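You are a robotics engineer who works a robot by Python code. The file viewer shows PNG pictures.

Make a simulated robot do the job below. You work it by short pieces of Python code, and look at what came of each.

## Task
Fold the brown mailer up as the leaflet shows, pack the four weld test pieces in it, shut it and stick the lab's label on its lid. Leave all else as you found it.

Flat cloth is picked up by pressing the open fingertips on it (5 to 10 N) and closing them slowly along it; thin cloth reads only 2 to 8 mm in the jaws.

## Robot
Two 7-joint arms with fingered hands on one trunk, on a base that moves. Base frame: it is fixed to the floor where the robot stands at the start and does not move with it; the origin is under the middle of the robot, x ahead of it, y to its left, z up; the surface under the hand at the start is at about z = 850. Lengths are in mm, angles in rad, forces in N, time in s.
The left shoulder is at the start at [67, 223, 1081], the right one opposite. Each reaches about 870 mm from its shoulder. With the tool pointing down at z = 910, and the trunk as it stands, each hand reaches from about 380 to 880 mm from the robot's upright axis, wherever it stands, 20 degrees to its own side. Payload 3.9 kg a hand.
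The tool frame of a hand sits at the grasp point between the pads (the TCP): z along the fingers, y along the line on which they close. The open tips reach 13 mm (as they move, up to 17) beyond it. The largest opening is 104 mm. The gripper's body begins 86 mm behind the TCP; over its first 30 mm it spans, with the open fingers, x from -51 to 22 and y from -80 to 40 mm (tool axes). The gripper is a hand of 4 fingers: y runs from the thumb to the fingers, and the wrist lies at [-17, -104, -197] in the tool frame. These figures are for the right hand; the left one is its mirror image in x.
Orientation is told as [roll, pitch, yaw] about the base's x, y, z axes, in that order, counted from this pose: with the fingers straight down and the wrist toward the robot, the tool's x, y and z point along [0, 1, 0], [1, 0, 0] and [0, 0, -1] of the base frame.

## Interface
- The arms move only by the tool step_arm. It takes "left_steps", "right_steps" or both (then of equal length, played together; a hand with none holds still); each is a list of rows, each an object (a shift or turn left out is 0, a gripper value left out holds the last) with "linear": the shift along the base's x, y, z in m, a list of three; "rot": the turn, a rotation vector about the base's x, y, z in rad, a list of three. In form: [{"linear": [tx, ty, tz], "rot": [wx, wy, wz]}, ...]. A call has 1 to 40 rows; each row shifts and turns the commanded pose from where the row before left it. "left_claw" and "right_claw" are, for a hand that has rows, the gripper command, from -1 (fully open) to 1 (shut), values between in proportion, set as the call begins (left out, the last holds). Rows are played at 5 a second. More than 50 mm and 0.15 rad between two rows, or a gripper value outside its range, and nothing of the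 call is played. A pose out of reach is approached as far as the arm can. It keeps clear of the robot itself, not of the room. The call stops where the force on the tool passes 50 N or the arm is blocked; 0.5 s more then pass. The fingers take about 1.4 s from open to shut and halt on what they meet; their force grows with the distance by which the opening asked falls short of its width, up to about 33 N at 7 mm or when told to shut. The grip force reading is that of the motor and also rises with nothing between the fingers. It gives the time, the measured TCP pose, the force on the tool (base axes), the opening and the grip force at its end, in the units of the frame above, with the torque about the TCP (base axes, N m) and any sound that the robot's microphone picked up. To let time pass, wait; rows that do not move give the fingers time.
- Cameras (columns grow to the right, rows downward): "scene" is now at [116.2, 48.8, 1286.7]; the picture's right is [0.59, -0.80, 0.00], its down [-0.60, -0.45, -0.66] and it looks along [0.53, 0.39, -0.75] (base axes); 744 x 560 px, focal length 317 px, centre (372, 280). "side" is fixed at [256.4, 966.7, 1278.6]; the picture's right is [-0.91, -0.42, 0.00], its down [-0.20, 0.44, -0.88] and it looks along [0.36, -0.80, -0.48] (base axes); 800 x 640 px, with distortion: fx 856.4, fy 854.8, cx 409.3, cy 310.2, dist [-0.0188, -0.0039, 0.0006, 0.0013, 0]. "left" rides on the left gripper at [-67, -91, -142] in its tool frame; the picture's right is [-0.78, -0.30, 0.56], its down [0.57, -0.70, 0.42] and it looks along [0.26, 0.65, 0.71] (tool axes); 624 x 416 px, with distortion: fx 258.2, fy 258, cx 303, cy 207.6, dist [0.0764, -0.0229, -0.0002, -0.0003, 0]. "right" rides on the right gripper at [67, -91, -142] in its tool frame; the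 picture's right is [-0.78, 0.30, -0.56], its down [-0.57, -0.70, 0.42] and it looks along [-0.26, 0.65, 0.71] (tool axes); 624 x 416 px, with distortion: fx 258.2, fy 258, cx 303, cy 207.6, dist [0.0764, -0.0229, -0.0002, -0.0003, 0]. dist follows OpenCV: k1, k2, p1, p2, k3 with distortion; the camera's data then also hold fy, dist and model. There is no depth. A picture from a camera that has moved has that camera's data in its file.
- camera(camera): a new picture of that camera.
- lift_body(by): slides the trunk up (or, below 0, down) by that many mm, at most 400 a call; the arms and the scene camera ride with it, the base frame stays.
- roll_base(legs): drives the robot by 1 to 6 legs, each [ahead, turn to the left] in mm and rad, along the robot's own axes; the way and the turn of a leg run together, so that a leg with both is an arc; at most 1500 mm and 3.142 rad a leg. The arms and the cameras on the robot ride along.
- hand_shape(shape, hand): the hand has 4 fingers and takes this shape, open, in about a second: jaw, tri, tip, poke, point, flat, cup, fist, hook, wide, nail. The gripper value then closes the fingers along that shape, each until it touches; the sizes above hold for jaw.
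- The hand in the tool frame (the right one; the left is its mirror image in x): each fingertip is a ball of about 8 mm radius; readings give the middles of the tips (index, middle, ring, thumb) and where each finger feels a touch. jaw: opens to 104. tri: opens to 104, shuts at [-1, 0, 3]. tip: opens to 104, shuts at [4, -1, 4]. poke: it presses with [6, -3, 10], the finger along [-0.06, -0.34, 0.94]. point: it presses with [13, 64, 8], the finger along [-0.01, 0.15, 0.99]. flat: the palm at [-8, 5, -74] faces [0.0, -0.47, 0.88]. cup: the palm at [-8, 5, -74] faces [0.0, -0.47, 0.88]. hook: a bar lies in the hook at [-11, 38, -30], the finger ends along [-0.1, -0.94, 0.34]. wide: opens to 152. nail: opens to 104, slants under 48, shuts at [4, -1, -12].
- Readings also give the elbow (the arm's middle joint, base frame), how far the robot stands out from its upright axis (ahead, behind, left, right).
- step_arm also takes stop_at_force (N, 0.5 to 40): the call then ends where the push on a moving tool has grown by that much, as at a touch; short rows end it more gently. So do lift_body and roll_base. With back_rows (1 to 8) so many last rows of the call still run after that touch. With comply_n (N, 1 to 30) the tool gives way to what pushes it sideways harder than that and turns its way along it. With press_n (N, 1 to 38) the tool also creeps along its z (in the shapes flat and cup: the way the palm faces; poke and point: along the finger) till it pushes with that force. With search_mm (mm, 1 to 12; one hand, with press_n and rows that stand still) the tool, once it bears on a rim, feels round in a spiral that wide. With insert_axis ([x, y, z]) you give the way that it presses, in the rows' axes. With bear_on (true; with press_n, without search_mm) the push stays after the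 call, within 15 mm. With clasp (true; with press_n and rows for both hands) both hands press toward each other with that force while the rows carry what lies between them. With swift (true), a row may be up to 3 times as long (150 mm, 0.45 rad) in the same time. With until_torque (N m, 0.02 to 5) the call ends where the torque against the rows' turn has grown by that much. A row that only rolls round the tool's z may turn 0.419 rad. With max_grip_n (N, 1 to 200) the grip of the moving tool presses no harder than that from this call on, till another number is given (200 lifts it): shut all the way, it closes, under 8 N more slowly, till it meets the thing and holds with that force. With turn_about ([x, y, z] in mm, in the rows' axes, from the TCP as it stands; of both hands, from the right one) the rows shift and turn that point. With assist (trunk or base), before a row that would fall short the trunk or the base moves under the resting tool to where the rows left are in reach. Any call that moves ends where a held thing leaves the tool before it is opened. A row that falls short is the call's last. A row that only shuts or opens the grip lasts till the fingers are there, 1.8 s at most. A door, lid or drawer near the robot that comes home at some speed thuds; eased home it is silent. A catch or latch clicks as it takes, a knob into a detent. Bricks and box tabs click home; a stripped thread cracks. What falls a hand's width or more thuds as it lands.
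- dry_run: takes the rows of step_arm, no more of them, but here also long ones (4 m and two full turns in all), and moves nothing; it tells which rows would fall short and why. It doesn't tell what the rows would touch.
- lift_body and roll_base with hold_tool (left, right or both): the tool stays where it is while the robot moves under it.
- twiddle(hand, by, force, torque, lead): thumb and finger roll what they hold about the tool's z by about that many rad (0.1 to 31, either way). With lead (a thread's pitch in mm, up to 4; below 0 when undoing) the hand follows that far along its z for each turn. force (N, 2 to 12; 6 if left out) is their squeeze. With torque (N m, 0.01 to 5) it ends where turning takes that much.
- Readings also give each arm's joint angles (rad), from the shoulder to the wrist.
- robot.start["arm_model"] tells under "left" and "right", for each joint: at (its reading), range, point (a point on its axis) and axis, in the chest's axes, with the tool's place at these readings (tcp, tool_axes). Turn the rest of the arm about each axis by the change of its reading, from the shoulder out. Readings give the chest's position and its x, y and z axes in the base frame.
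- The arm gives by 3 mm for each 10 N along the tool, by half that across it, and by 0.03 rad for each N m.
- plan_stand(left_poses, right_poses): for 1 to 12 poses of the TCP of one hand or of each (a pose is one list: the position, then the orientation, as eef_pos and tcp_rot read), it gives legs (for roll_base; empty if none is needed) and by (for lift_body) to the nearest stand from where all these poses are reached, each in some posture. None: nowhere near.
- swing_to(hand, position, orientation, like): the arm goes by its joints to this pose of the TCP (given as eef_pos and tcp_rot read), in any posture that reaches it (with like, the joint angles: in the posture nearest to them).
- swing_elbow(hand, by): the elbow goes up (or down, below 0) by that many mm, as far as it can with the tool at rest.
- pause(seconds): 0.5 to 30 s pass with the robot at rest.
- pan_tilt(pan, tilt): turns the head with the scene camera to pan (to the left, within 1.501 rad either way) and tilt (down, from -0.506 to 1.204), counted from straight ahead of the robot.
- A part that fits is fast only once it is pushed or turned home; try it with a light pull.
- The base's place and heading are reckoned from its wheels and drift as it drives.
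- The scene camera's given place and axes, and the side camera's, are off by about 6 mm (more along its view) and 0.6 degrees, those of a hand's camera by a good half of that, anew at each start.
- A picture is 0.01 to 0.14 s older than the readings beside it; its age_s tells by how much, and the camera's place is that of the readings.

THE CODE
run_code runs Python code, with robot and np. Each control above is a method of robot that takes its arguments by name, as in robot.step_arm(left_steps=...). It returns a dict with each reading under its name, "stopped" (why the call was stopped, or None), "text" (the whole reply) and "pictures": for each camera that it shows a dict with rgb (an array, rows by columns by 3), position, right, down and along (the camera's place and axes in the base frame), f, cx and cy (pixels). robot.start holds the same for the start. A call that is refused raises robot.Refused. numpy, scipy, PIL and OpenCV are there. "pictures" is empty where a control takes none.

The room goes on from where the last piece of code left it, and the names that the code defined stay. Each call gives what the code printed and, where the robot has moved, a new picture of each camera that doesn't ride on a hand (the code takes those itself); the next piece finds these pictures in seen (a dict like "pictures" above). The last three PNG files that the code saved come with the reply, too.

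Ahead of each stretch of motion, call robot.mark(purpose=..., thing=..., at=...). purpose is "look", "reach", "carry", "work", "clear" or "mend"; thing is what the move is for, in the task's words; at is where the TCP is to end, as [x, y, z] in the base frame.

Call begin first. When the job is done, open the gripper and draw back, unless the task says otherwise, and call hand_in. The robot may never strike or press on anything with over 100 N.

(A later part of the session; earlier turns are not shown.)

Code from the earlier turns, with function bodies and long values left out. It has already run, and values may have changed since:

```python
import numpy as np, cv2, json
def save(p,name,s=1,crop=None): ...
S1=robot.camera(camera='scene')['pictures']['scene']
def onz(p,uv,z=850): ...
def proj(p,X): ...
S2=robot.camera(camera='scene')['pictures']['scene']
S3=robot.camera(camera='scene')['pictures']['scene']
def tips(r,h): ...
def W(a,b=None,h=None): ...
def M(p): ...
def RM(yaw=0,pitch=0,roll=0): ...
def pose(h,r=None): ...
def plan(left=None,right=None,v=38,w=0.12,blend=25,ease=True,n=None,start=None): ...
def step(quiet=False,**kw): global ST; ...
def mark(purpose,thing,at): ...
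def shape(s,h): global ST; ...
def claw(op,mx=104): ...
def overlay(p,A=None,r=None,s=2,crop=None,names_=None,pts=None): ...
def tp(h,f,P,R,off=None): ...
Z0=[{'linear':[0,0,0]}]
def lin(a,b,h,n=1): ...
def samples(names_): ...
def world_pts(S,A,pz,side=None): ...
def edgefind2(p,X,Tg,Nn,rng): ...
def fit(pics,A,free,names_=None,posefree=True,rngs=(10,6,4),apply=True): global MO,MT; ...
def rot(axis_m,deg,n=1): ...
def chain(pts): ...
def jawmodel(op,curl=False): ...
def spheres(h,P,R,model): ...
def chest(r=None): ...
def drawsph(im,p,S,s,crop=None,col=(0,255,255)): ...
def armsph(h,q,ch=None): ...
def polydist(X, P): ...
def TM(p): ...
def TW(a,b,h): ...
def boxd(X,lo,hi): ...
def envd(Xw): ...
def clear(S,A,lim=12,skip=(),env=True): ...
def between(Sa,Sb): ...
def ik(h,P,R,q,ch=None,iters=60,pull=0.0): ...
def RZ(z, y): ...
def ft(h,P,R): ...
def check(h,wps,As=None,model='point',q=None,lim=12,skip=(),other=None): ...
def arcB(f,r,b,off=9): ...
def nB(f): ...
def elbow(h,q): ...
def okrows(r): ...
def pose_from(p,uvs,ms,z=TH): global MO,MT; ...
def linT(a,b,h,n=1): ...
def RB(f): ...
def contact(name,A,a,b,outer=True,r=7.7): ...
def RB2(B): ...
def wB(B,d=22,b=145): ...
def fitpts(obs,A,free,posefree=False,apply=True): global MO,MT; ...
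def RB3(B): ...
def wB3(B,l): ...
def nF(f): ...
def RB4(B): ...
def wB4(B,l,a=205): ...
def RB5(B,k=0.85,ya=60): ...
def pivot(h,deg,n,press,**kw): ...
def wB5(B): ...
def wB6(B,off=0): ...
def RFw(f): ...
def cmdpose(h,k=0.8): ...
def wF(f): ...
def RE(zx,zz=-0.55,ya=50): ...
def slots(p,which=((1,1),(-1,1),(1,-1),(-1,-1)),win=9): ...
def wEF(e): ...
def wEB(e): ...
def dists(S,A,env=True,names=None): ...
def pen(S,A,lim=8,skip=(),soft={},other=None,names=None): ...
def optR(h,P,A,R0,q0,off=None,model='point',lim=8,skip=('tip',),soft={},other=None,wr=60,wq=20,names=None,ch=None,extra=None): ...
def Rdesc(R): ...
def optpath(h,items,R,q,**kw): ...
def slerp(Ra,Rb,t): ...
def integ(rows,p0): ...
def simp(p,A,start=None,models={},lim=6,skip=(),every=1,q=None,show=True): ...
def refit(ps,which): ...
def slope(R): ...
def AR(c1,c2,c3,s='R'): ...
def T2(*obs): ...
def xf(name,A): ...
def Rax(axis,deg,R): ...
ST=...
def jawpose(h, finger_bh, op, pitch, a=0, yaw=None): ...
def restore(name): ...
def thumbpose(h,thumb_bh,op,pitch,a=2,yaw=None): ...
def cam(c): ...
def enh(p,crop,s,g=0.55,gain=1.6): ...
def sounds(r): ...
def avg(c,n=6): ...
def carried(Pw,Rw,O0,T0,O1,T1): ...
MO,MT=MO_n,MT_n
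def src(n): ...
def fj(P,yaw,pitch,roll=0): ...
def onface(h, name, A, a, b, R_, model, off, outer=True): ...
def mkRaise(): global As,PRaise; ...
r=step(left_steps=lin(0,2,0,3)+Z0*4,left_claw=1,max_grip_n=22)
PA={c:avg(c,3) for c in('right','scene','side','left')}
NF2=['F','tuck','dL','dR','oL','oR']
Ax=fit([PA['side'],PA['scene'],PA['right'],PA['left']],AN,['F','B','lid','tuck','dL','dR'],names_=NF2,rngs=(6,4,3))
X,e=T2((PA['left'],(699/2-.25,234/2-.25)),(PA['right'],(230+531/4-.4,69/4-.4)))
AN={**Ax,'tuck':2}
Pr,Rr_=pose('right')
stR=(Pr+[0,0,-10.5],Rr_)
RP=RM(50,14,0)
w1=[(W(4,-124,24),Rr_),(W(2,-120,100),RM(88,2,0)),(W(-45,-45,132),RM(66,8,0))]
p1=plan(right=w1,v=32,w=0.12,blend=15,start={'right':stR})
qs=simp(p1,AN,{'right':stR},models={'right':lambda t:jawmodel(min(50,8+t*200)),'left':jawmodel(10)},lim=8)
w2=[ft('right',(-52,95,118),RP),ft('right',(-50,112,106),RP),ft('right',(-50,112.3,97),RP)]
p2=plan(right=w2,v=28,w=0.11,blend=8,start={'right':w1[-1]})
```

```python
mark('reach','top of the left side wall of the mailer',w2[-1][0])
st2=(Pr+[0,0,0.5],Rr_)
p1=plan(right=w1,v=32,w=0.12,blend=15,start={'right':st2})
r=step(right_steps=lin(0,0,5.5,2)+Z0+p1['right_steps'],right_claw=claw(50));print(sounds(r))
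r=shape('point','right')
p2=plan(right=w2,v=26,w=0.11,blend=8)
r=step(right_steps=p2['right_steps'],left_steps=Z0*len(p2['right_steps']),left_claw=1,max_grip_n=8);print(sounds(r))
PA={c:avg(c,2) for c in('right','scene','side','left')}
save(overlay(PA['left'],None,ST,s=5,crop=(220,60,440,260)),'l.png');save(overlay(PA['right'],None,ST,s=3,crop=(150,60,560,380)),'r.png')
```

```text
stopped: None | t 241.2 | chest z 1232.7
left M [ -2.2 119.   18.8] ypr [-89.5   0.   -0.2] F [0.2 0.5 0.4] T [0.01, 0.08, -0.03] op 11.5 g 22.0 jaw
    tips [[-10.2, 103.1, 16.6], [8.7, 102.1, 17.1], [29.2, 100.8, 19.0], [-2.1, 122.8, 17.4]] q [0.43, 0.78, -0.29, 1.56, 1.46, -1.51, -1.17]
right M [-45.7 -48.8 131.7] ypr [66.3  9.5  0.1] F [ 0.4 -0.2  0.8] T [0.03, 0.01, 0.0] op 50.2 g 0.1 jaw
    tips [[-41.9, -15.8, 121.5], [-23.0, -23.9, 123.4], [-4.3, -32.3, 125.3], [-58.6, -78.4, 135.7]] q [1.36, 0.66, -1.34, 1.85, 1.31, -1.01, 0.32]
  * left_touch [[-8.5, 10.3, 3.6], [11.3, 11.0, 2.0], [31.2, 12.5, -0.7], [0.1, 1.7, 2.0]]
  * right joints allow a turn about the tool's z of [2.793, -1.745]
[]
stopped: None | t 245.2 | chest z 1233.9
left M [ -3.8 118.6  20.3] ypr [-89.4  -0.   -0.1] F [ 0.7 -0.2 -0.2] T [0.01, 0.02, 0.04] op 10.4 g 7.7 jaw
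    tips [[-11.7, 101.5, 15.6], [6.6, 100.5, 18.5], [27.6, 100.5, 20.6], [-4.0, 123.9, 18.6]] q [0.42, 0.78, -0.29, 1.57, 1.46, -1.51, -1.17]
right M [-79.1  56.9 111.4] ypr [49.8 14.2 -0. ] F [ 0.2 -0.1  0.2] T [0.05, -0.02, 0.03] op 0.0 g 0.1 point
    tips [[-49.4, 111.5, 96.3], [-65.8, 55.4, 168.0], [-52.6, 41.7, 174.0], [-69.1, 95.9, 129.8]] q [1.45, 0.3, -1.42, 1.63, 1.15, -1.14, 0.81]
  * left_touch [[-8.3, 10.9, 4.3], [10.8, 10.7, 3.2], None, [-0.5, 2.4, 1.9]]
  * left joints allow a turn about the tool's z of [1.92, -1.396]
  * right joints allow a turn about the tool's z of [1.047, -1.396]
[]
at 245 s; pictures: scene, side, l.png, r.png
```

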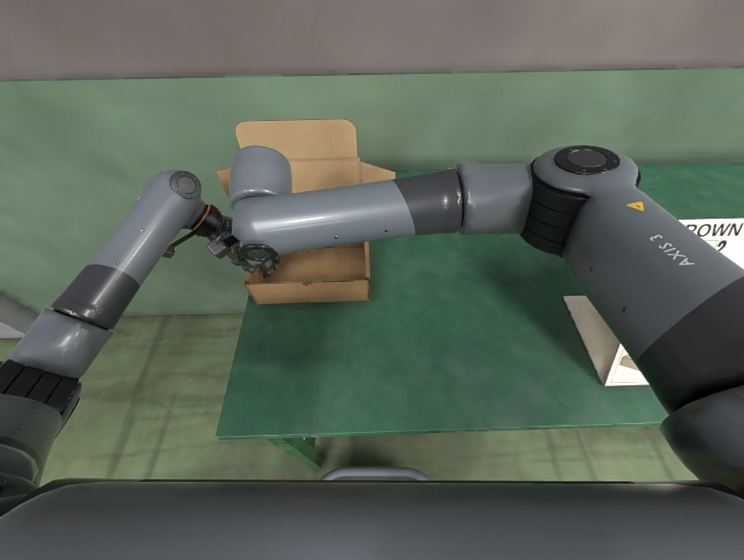

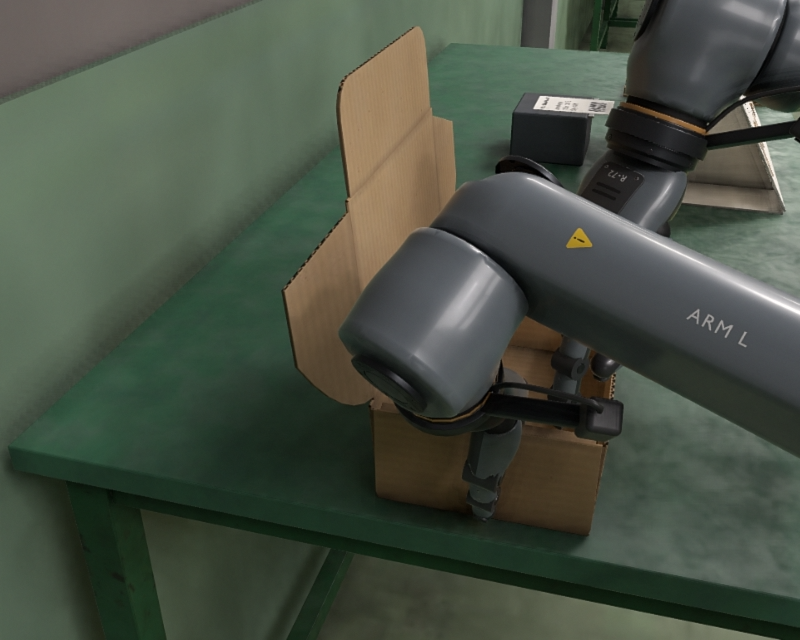

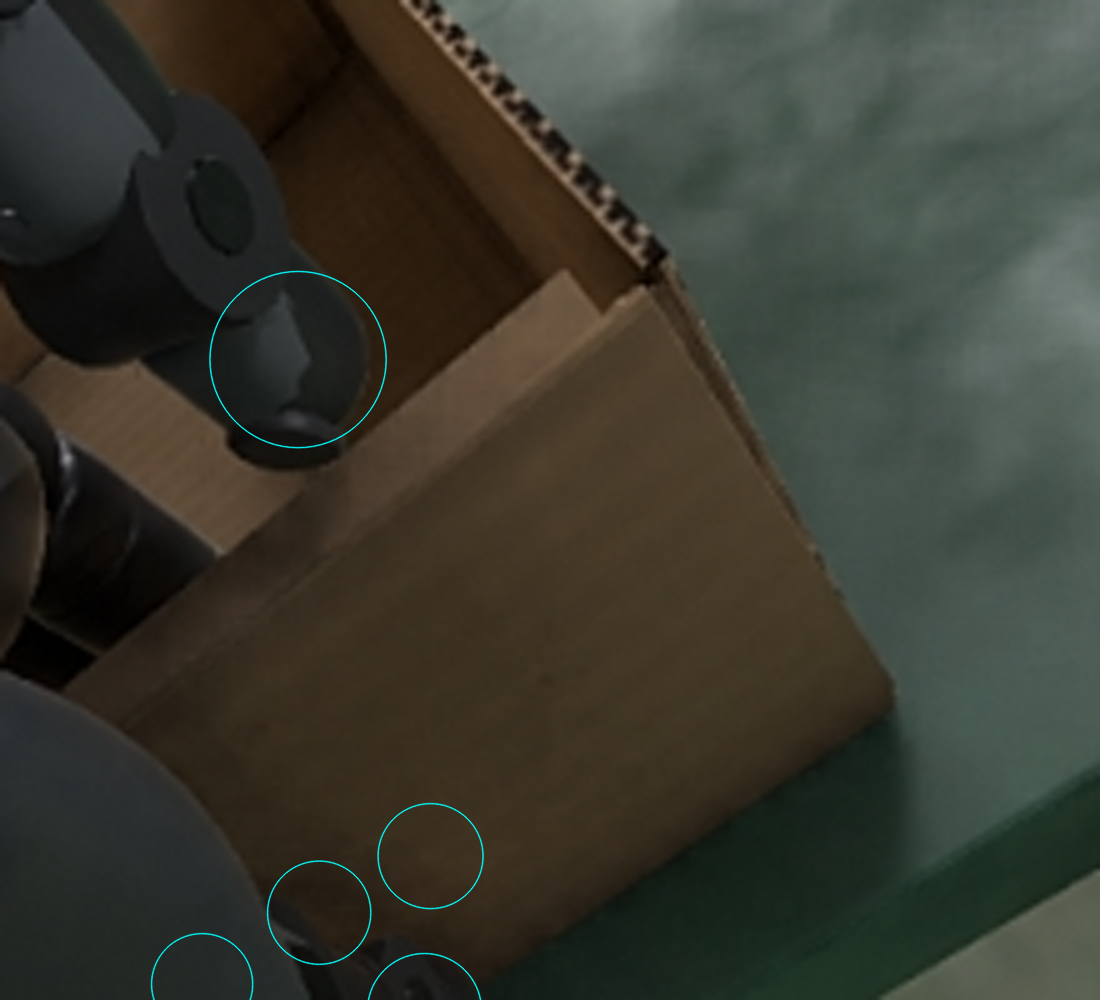

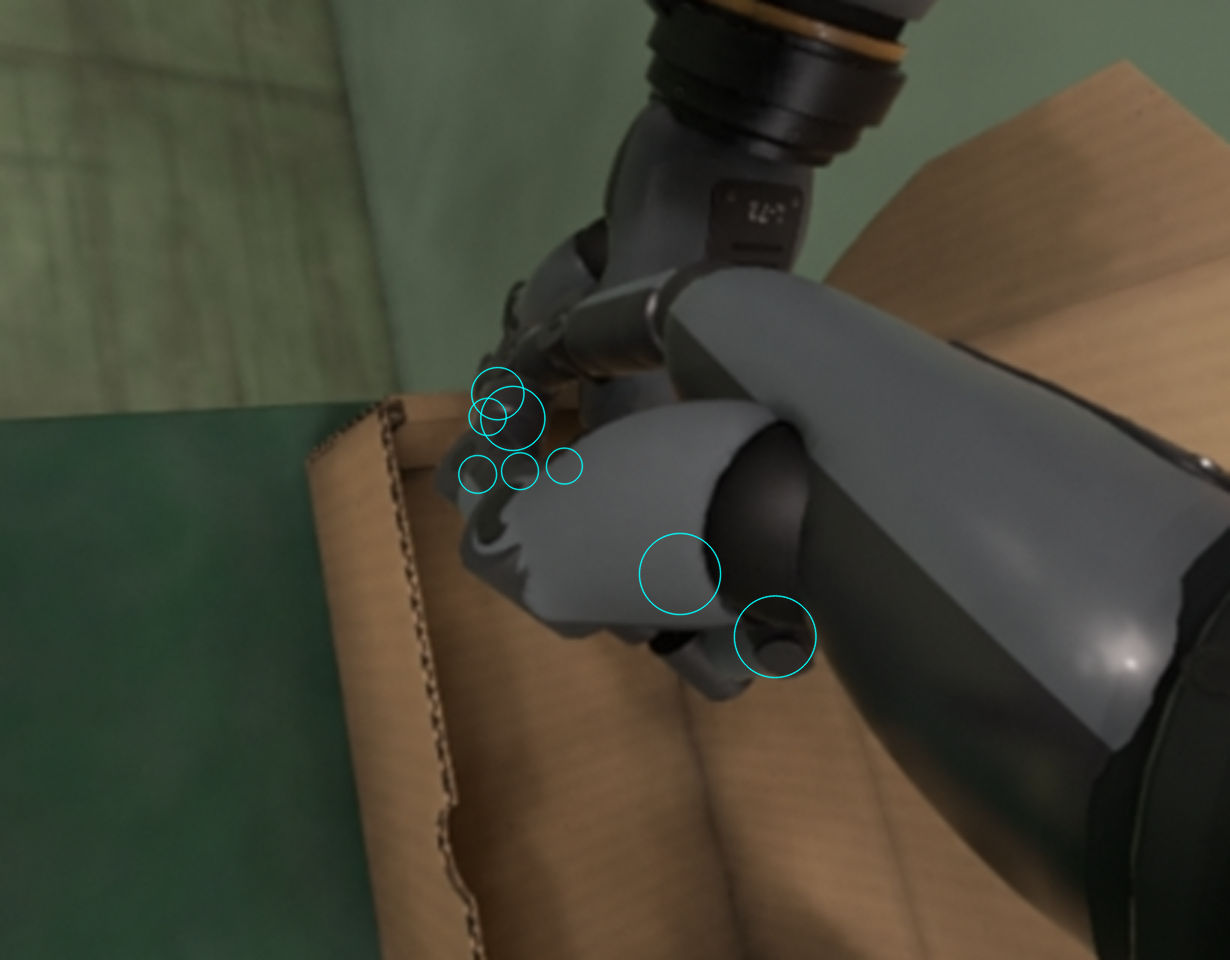

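```python
SIDE_LAB=avg('side',10)
print(M(onz(PA['left'],[(220+567/5-.4,60+268/5-.4)],MO[2]+83.9)[0]))
X,e=T2((PA['left'],(220+567/5-.4,60+268/5-.4)),(PA['right'],(150+404/3-.33,60+403/3-.33)));print('strip inner front corner',M(X),e)
Ax=fit([PA['side'],PA['scene'],PA['right'],PA['left']],AN,['F','B','lid','tuck','dL','dR'],names_=NF2,rngs=(6,4,3))
print(M(X),M(tips(ST,'right')[0]))
save(enh(SIDE_LAB,(495,80,635,175),9,g=0.8,gain=1.1),'lab.png');save(overlay(PA['right'],Ax,None,s=8,crop=(240,150,360,260)),'r.png')
```

```text
[-71.6 108.6  83.9]
strip inner front corner [-72.6 112.4  85.9] [1.4, 1.4]
shift [ 2.3 -3.8] turn 1.05 {'F': np.float64(88.2), 'B': np.float64(90.4), 'lid': np.float64(-8.9), 'tuck': np.float64(6.2), 'dL': np.float64(-18.2), 'dR': np.float64(-4.2)} [(65, 0.24), (90, 0.21), (33, 0.24), (32, 0.27)]
[-72.8 117.6  85.9] [-49.5 116.3  96.3]
at 245 s; pictures: lab.png, r.png
```

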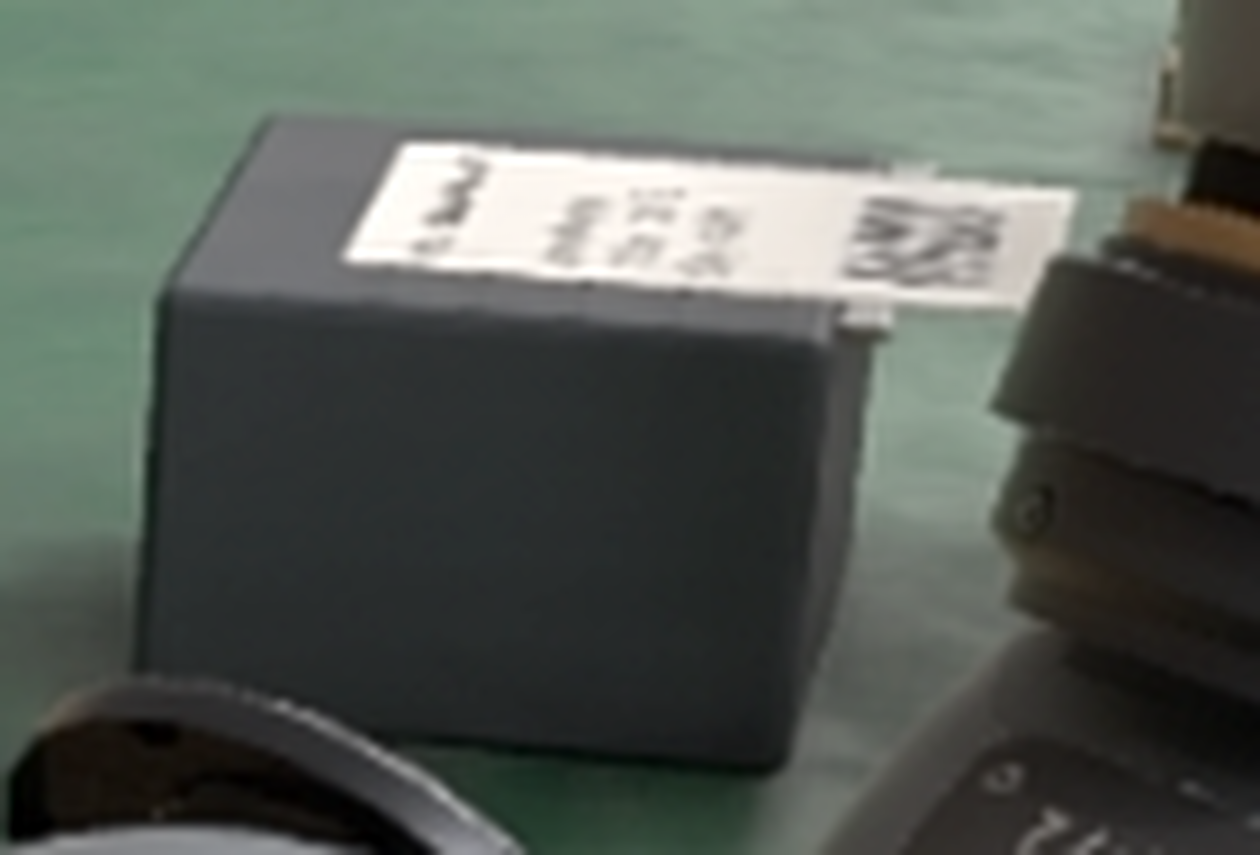

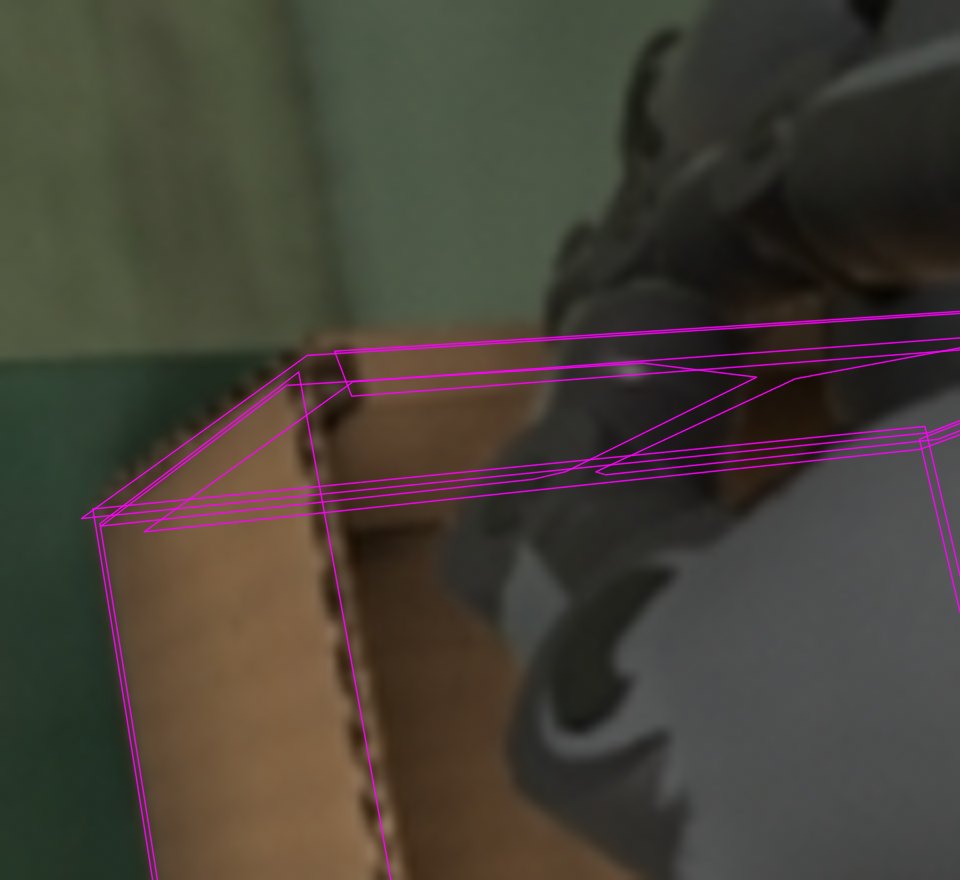

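```python
X,e=T2((PA['left'],(220+567/5-.4,60+268/5-.4)),(PA['right'],(240+360/8-.44,150+413/8-.44)));print('strip inner front corner',M(X),e)
db=float(np.clip(M(X)[1]+0.8-M(tips(ST,'right')[0])[1],-6,0));print(db)
mark('work','tabs of the left inner wall into their slots',pose('right')[0]-[0,0,8])
r=step(right_steps=lin(0,db,-3),quiet=True);print(M(tips(ST,'right')[0]))
r=step(right_steps=Z0*5,press_n=26,insert_axis=[0,0,-1]);print(sounds(r))
save(avg('left',2),'l.png',5,(220,60,440,260));save(avg('right',2),'r.png',8,(240,150,360,260))
```

```text
strip inner front corner [-72.6 112.3  82.3] [0.8, 0.8]
-3.151606832419958
[-50.7 114.1  94.4]
stopped: None | t 247.3 | chest z 1233.9
left M [ -6.4 123.7  21.3] ypr [-90.3   0.1   0.2] F [ 0.9  2.  -1.9] T [-0.03, -0.02, 0.05] op 8.8 g 7.9 jaw
    tips [[-14.6, 108.1, 17.5], [4.2, 107.3, 19.0], [24.6, 106.5, 21.9], [-5.6, 130.2, 18.2]] q [0.42, 0.78, -0.29, 1.57, 1.46, -1.51, -1.17]
right M [-81.6  63.7  99.7] ypr [49.3 11.   0.5] F [-4.2 -2.1 19.8] T [1.27, -0.47, 0.21] op 0.0 g 0.0 point
    tips [[-50.1, 120.2, 88.9], [-70.0, 59.3, 156.6], [-57.1, 45.1, 162.3], [-71.7, 101.6, 120.3]] q [1.41, 0.31, -1.44, 1.65, 1.08, -1.08, 0.83]
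  * left_mean force [1.58, 1.24, -1.79]
  * left_touch [[-7.8, 9.1, 3.3], [10.9, 10.0, 3.0], None, [1.0, 0.8, 2.2]]
  * right_mean force [-2.12, -1.63, 13.46]
  * right_touch [[8.8, 71.6, 4.0], None, None, None]
  * right joints allow a turn about the tool's z of [1.047, -1.396]
  * heard click, click
['heard: click, click']
at 247 s; pictures: scene, side, l.png, r.png
```

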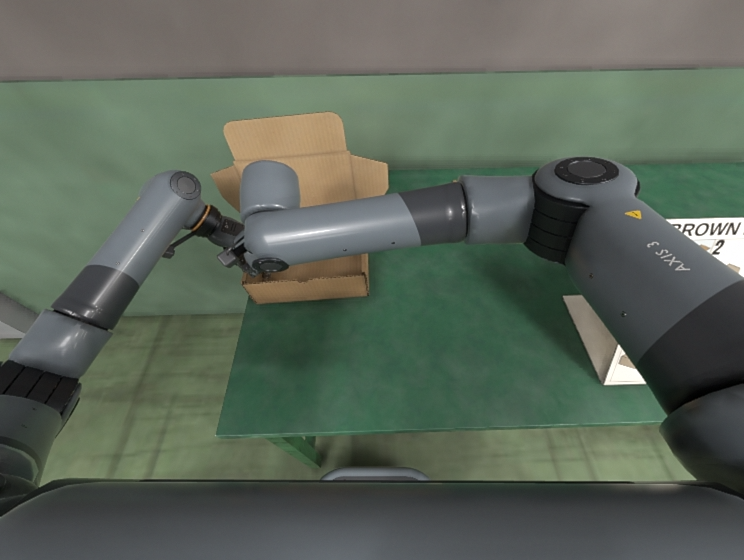

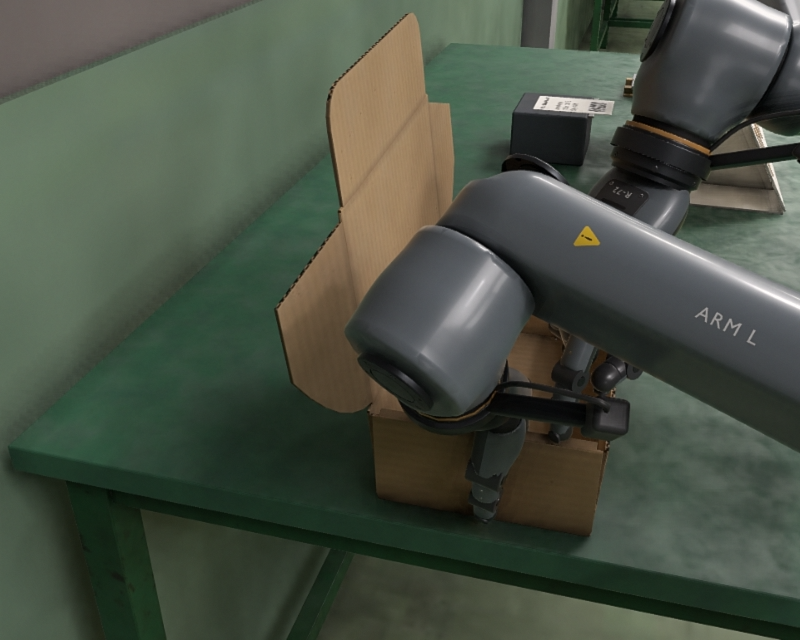

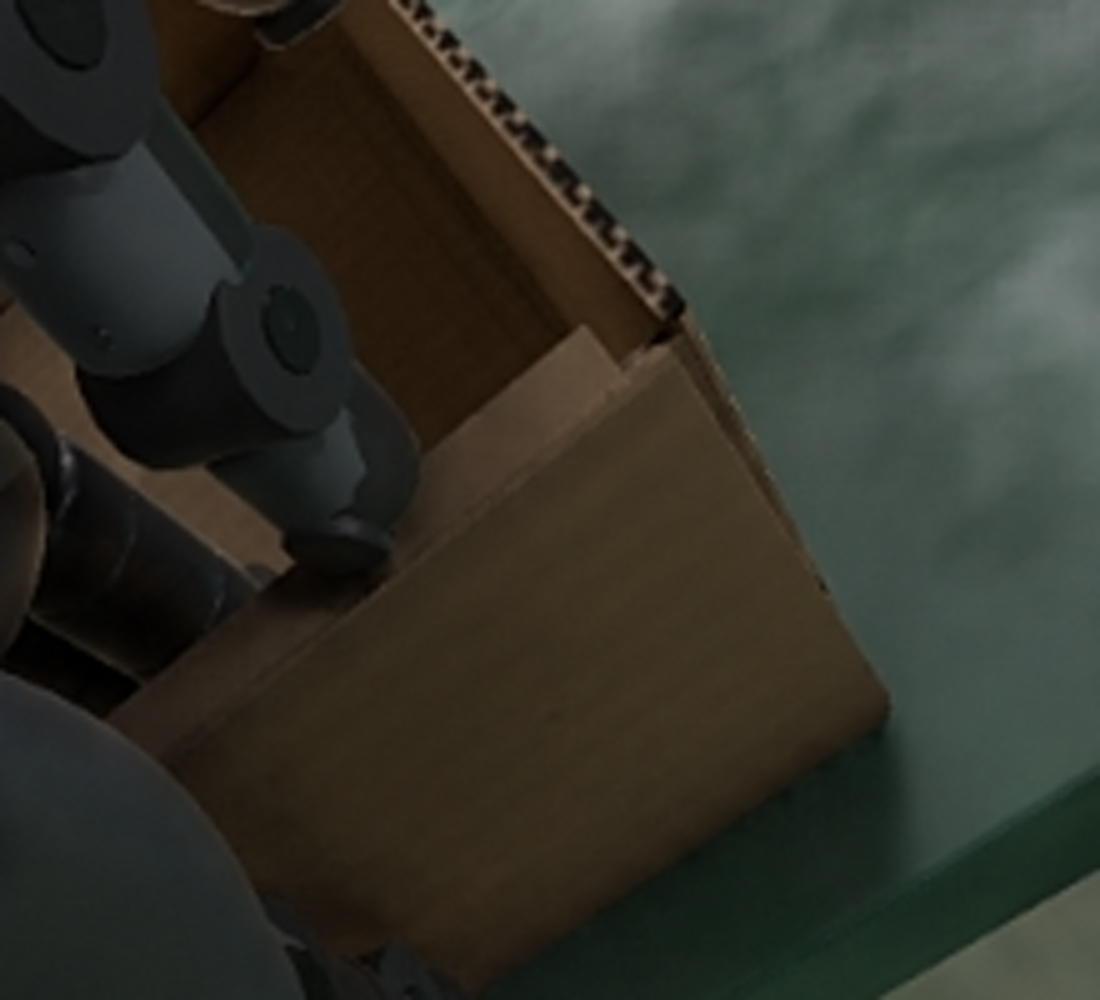

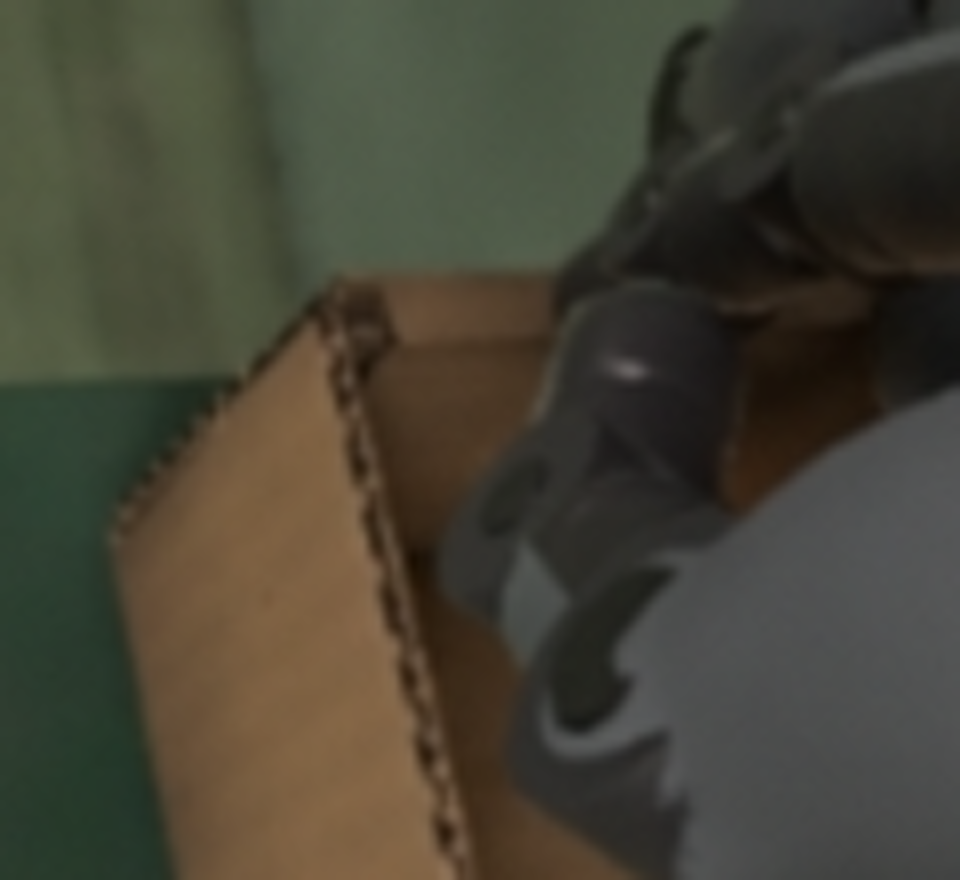

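```python
def findpics(o,path,out,d=0):
    if isinstance(o,dict):
        if 'rgb' in o and 'position' in o: out.append((path,o));return
        if d<3:
            for k,v in list(o.items()):
                if isinstance(v,(dict,list,tuple)): findpics(v,path+'[%r]'%k,out,d+1)
    elif isinstance(o,(list,tuple)) and d<3 and len(o)<30:
        for k,v in enumerate(o):
            if isinstance(v,(dict,list,tuple)): findpics(v,path+'[%d]'%k,out,d+1)
out=[]
for k,v in list(globals().items()):
    if not k.startswith('_') and k not in('out',): findpics(v,k,out)
seen_=set()
for n,p_ in out:
    if id(p_['rgb']) in seen_: continue
    seen_.add(id(p_['rgb']))
    try: uv=proj(p_,TW(-200,-1000,20))[0];dz=(TW(-200,-1000,20)-np.array(p_['position']))@np.array(p_['along'])
    except Exception as e: continue
    H_,W_=p_['rgb'].shape[:2]
    if dz>0 and 0<uv[0]<W_ and 0<uv[1]<H_ and W_!=800: print(n,p_['rgb'].shape,TM(p_['position']).round(),uv.round())
```

```text
S1 (560, 744, 3) [-382. -267.  441.] [537. 209.]
S2 (560, 744, 3) [-712. -197.  441.] [382. 153.]
S3 (560, 744, 3) [-711. -198.  591.] [381. 196.]
at 247 s; pictures: none, as the robot has not moved
```

```python
save(S1,'a.png',2);save(S1,'b.png',7,(460,140,630,290));save(S3,'c.png',4,(250,100,520,300))
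```

```text
at 247 s; pictures: a.png, b.png, c.png
```

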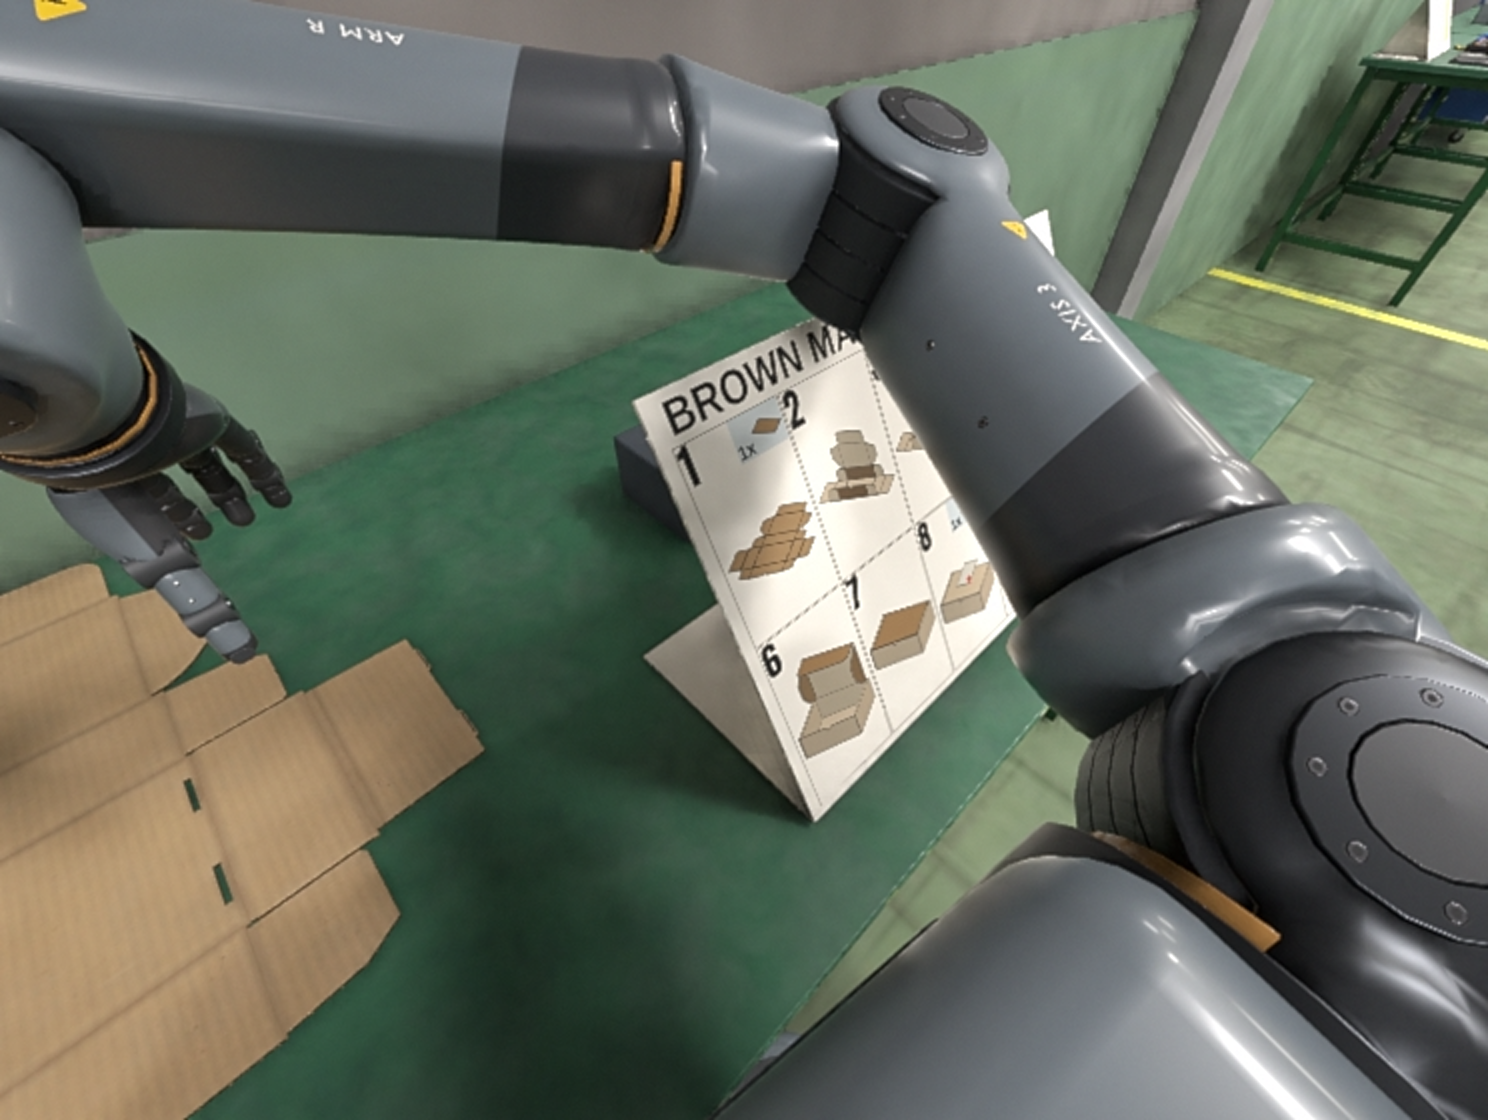

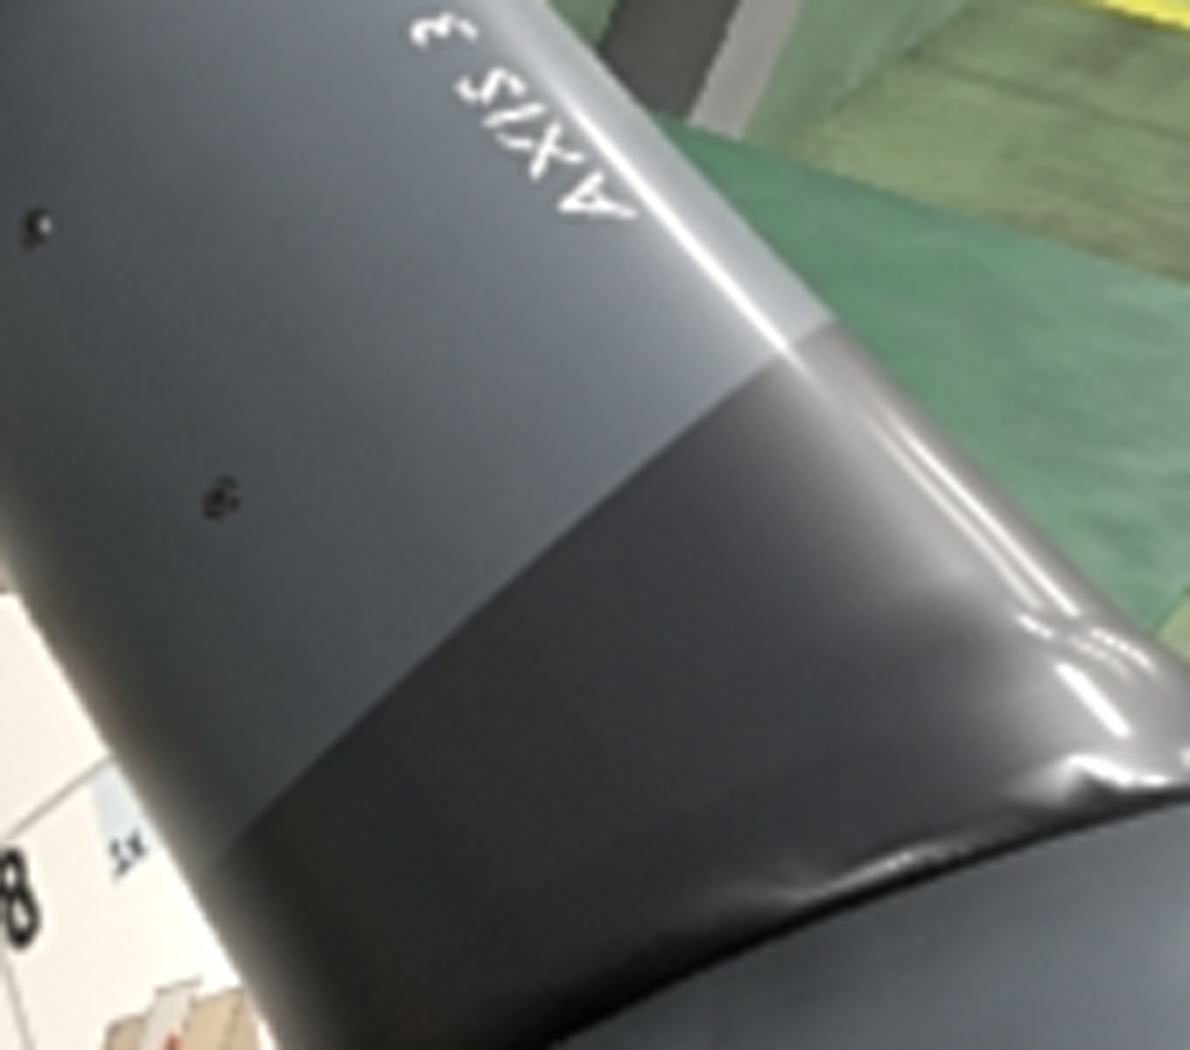

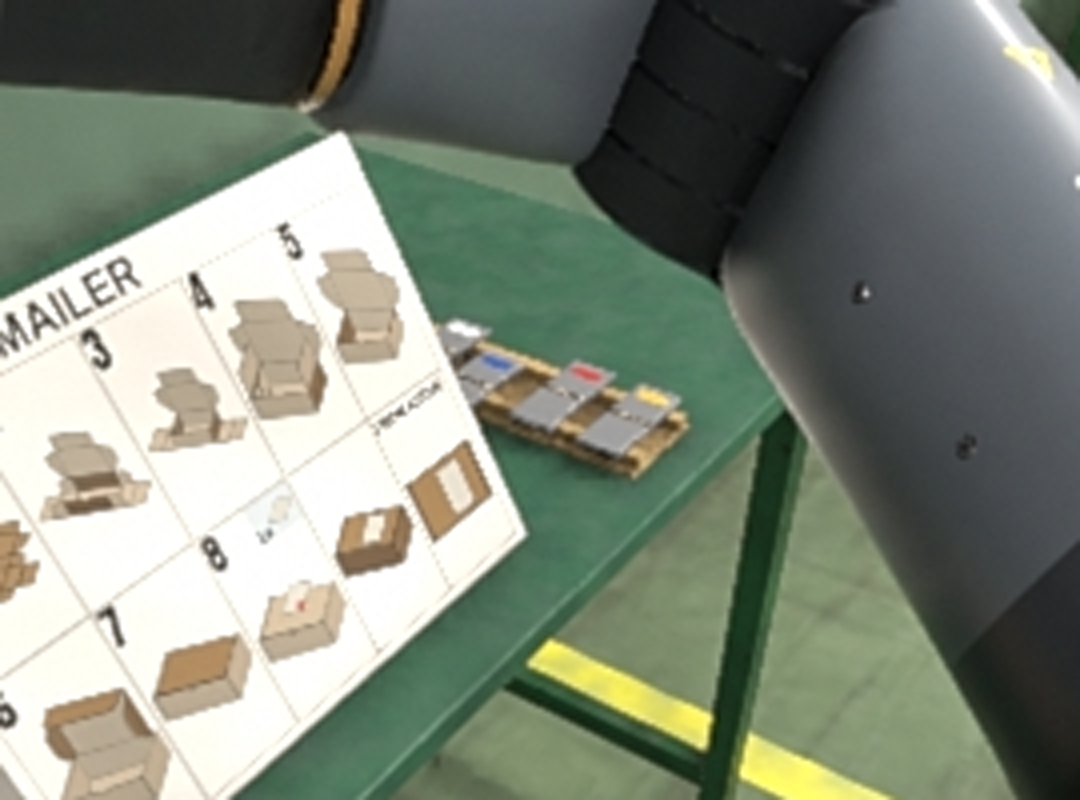

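```python
def z3(uv,h): return TM(onz(S3,[(250+uv[0]/4-.4,100+uv[1]/4-.4)],849.7+h)[0]).round()
for n,uv,h in (('rack FL foot',(634,478),0),('rack FR foot',(690,428),0),('yellow FL',(612,458),25),('yellow FR',(680,402),25),('yellow BR',(650,386),25),('yellow BL',(580,438),25),('red FL',(540,430),25),('red FR',(612,376),25),('red BR',(578,362),25),('blue FR',(522,365),25),('white FR',(490,331),25),('white BR',(460,318),25),('table FR',(790,405),0),('table right',(600,220),0),('table right2',(400,165),0),('table BR',(310,133),0),('table front',(400,752),0),('leaflet FR foot',(526,535),0),('leaflet top R',(342,131),262)):
    print(n,z3(uv,h))
save(S3,'c.png',2);save(S2,'d.png',2)
print(TM(np.r_[ST['robot x, y, heading'][:2],0]),ST['robot x, y, heading'])
```

```text
rack FL foot [-330. -963.    0.]
rack FR foot [ -333. -1052.     0.]
yellow FL [-318. -944.   25.]
yellow FR [ -324. -1045.    25.]
yellow BR [ -291. -1053.    25.]
yellow BL [-283. -953.   25.]
red FL [-251. -945.   25.]
red FR [ -257. -1049.    25.]
red BR [ -221. -1052.    25.]
blue FR [ -184. -1021.    25.]
white FR [ -129. -1053.    25.]
white BR [  -93. -1057.    25.]
table FR [ -387. -1132.     0.]
table right [  -67. -1349.     0.]
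table right2 [  192. -1343.     0.]
table BR [  336. -1356.     0.]
table front [-355. -619.    0.]
leaflet FR foot [-299. -852.    0.]
leaflet top R [-143. -857.  262.]
[-568.1    6.7 -849.7] [-112.3, 188.0, 0.13]
at 247 s; pictures: c.png, d.png
```

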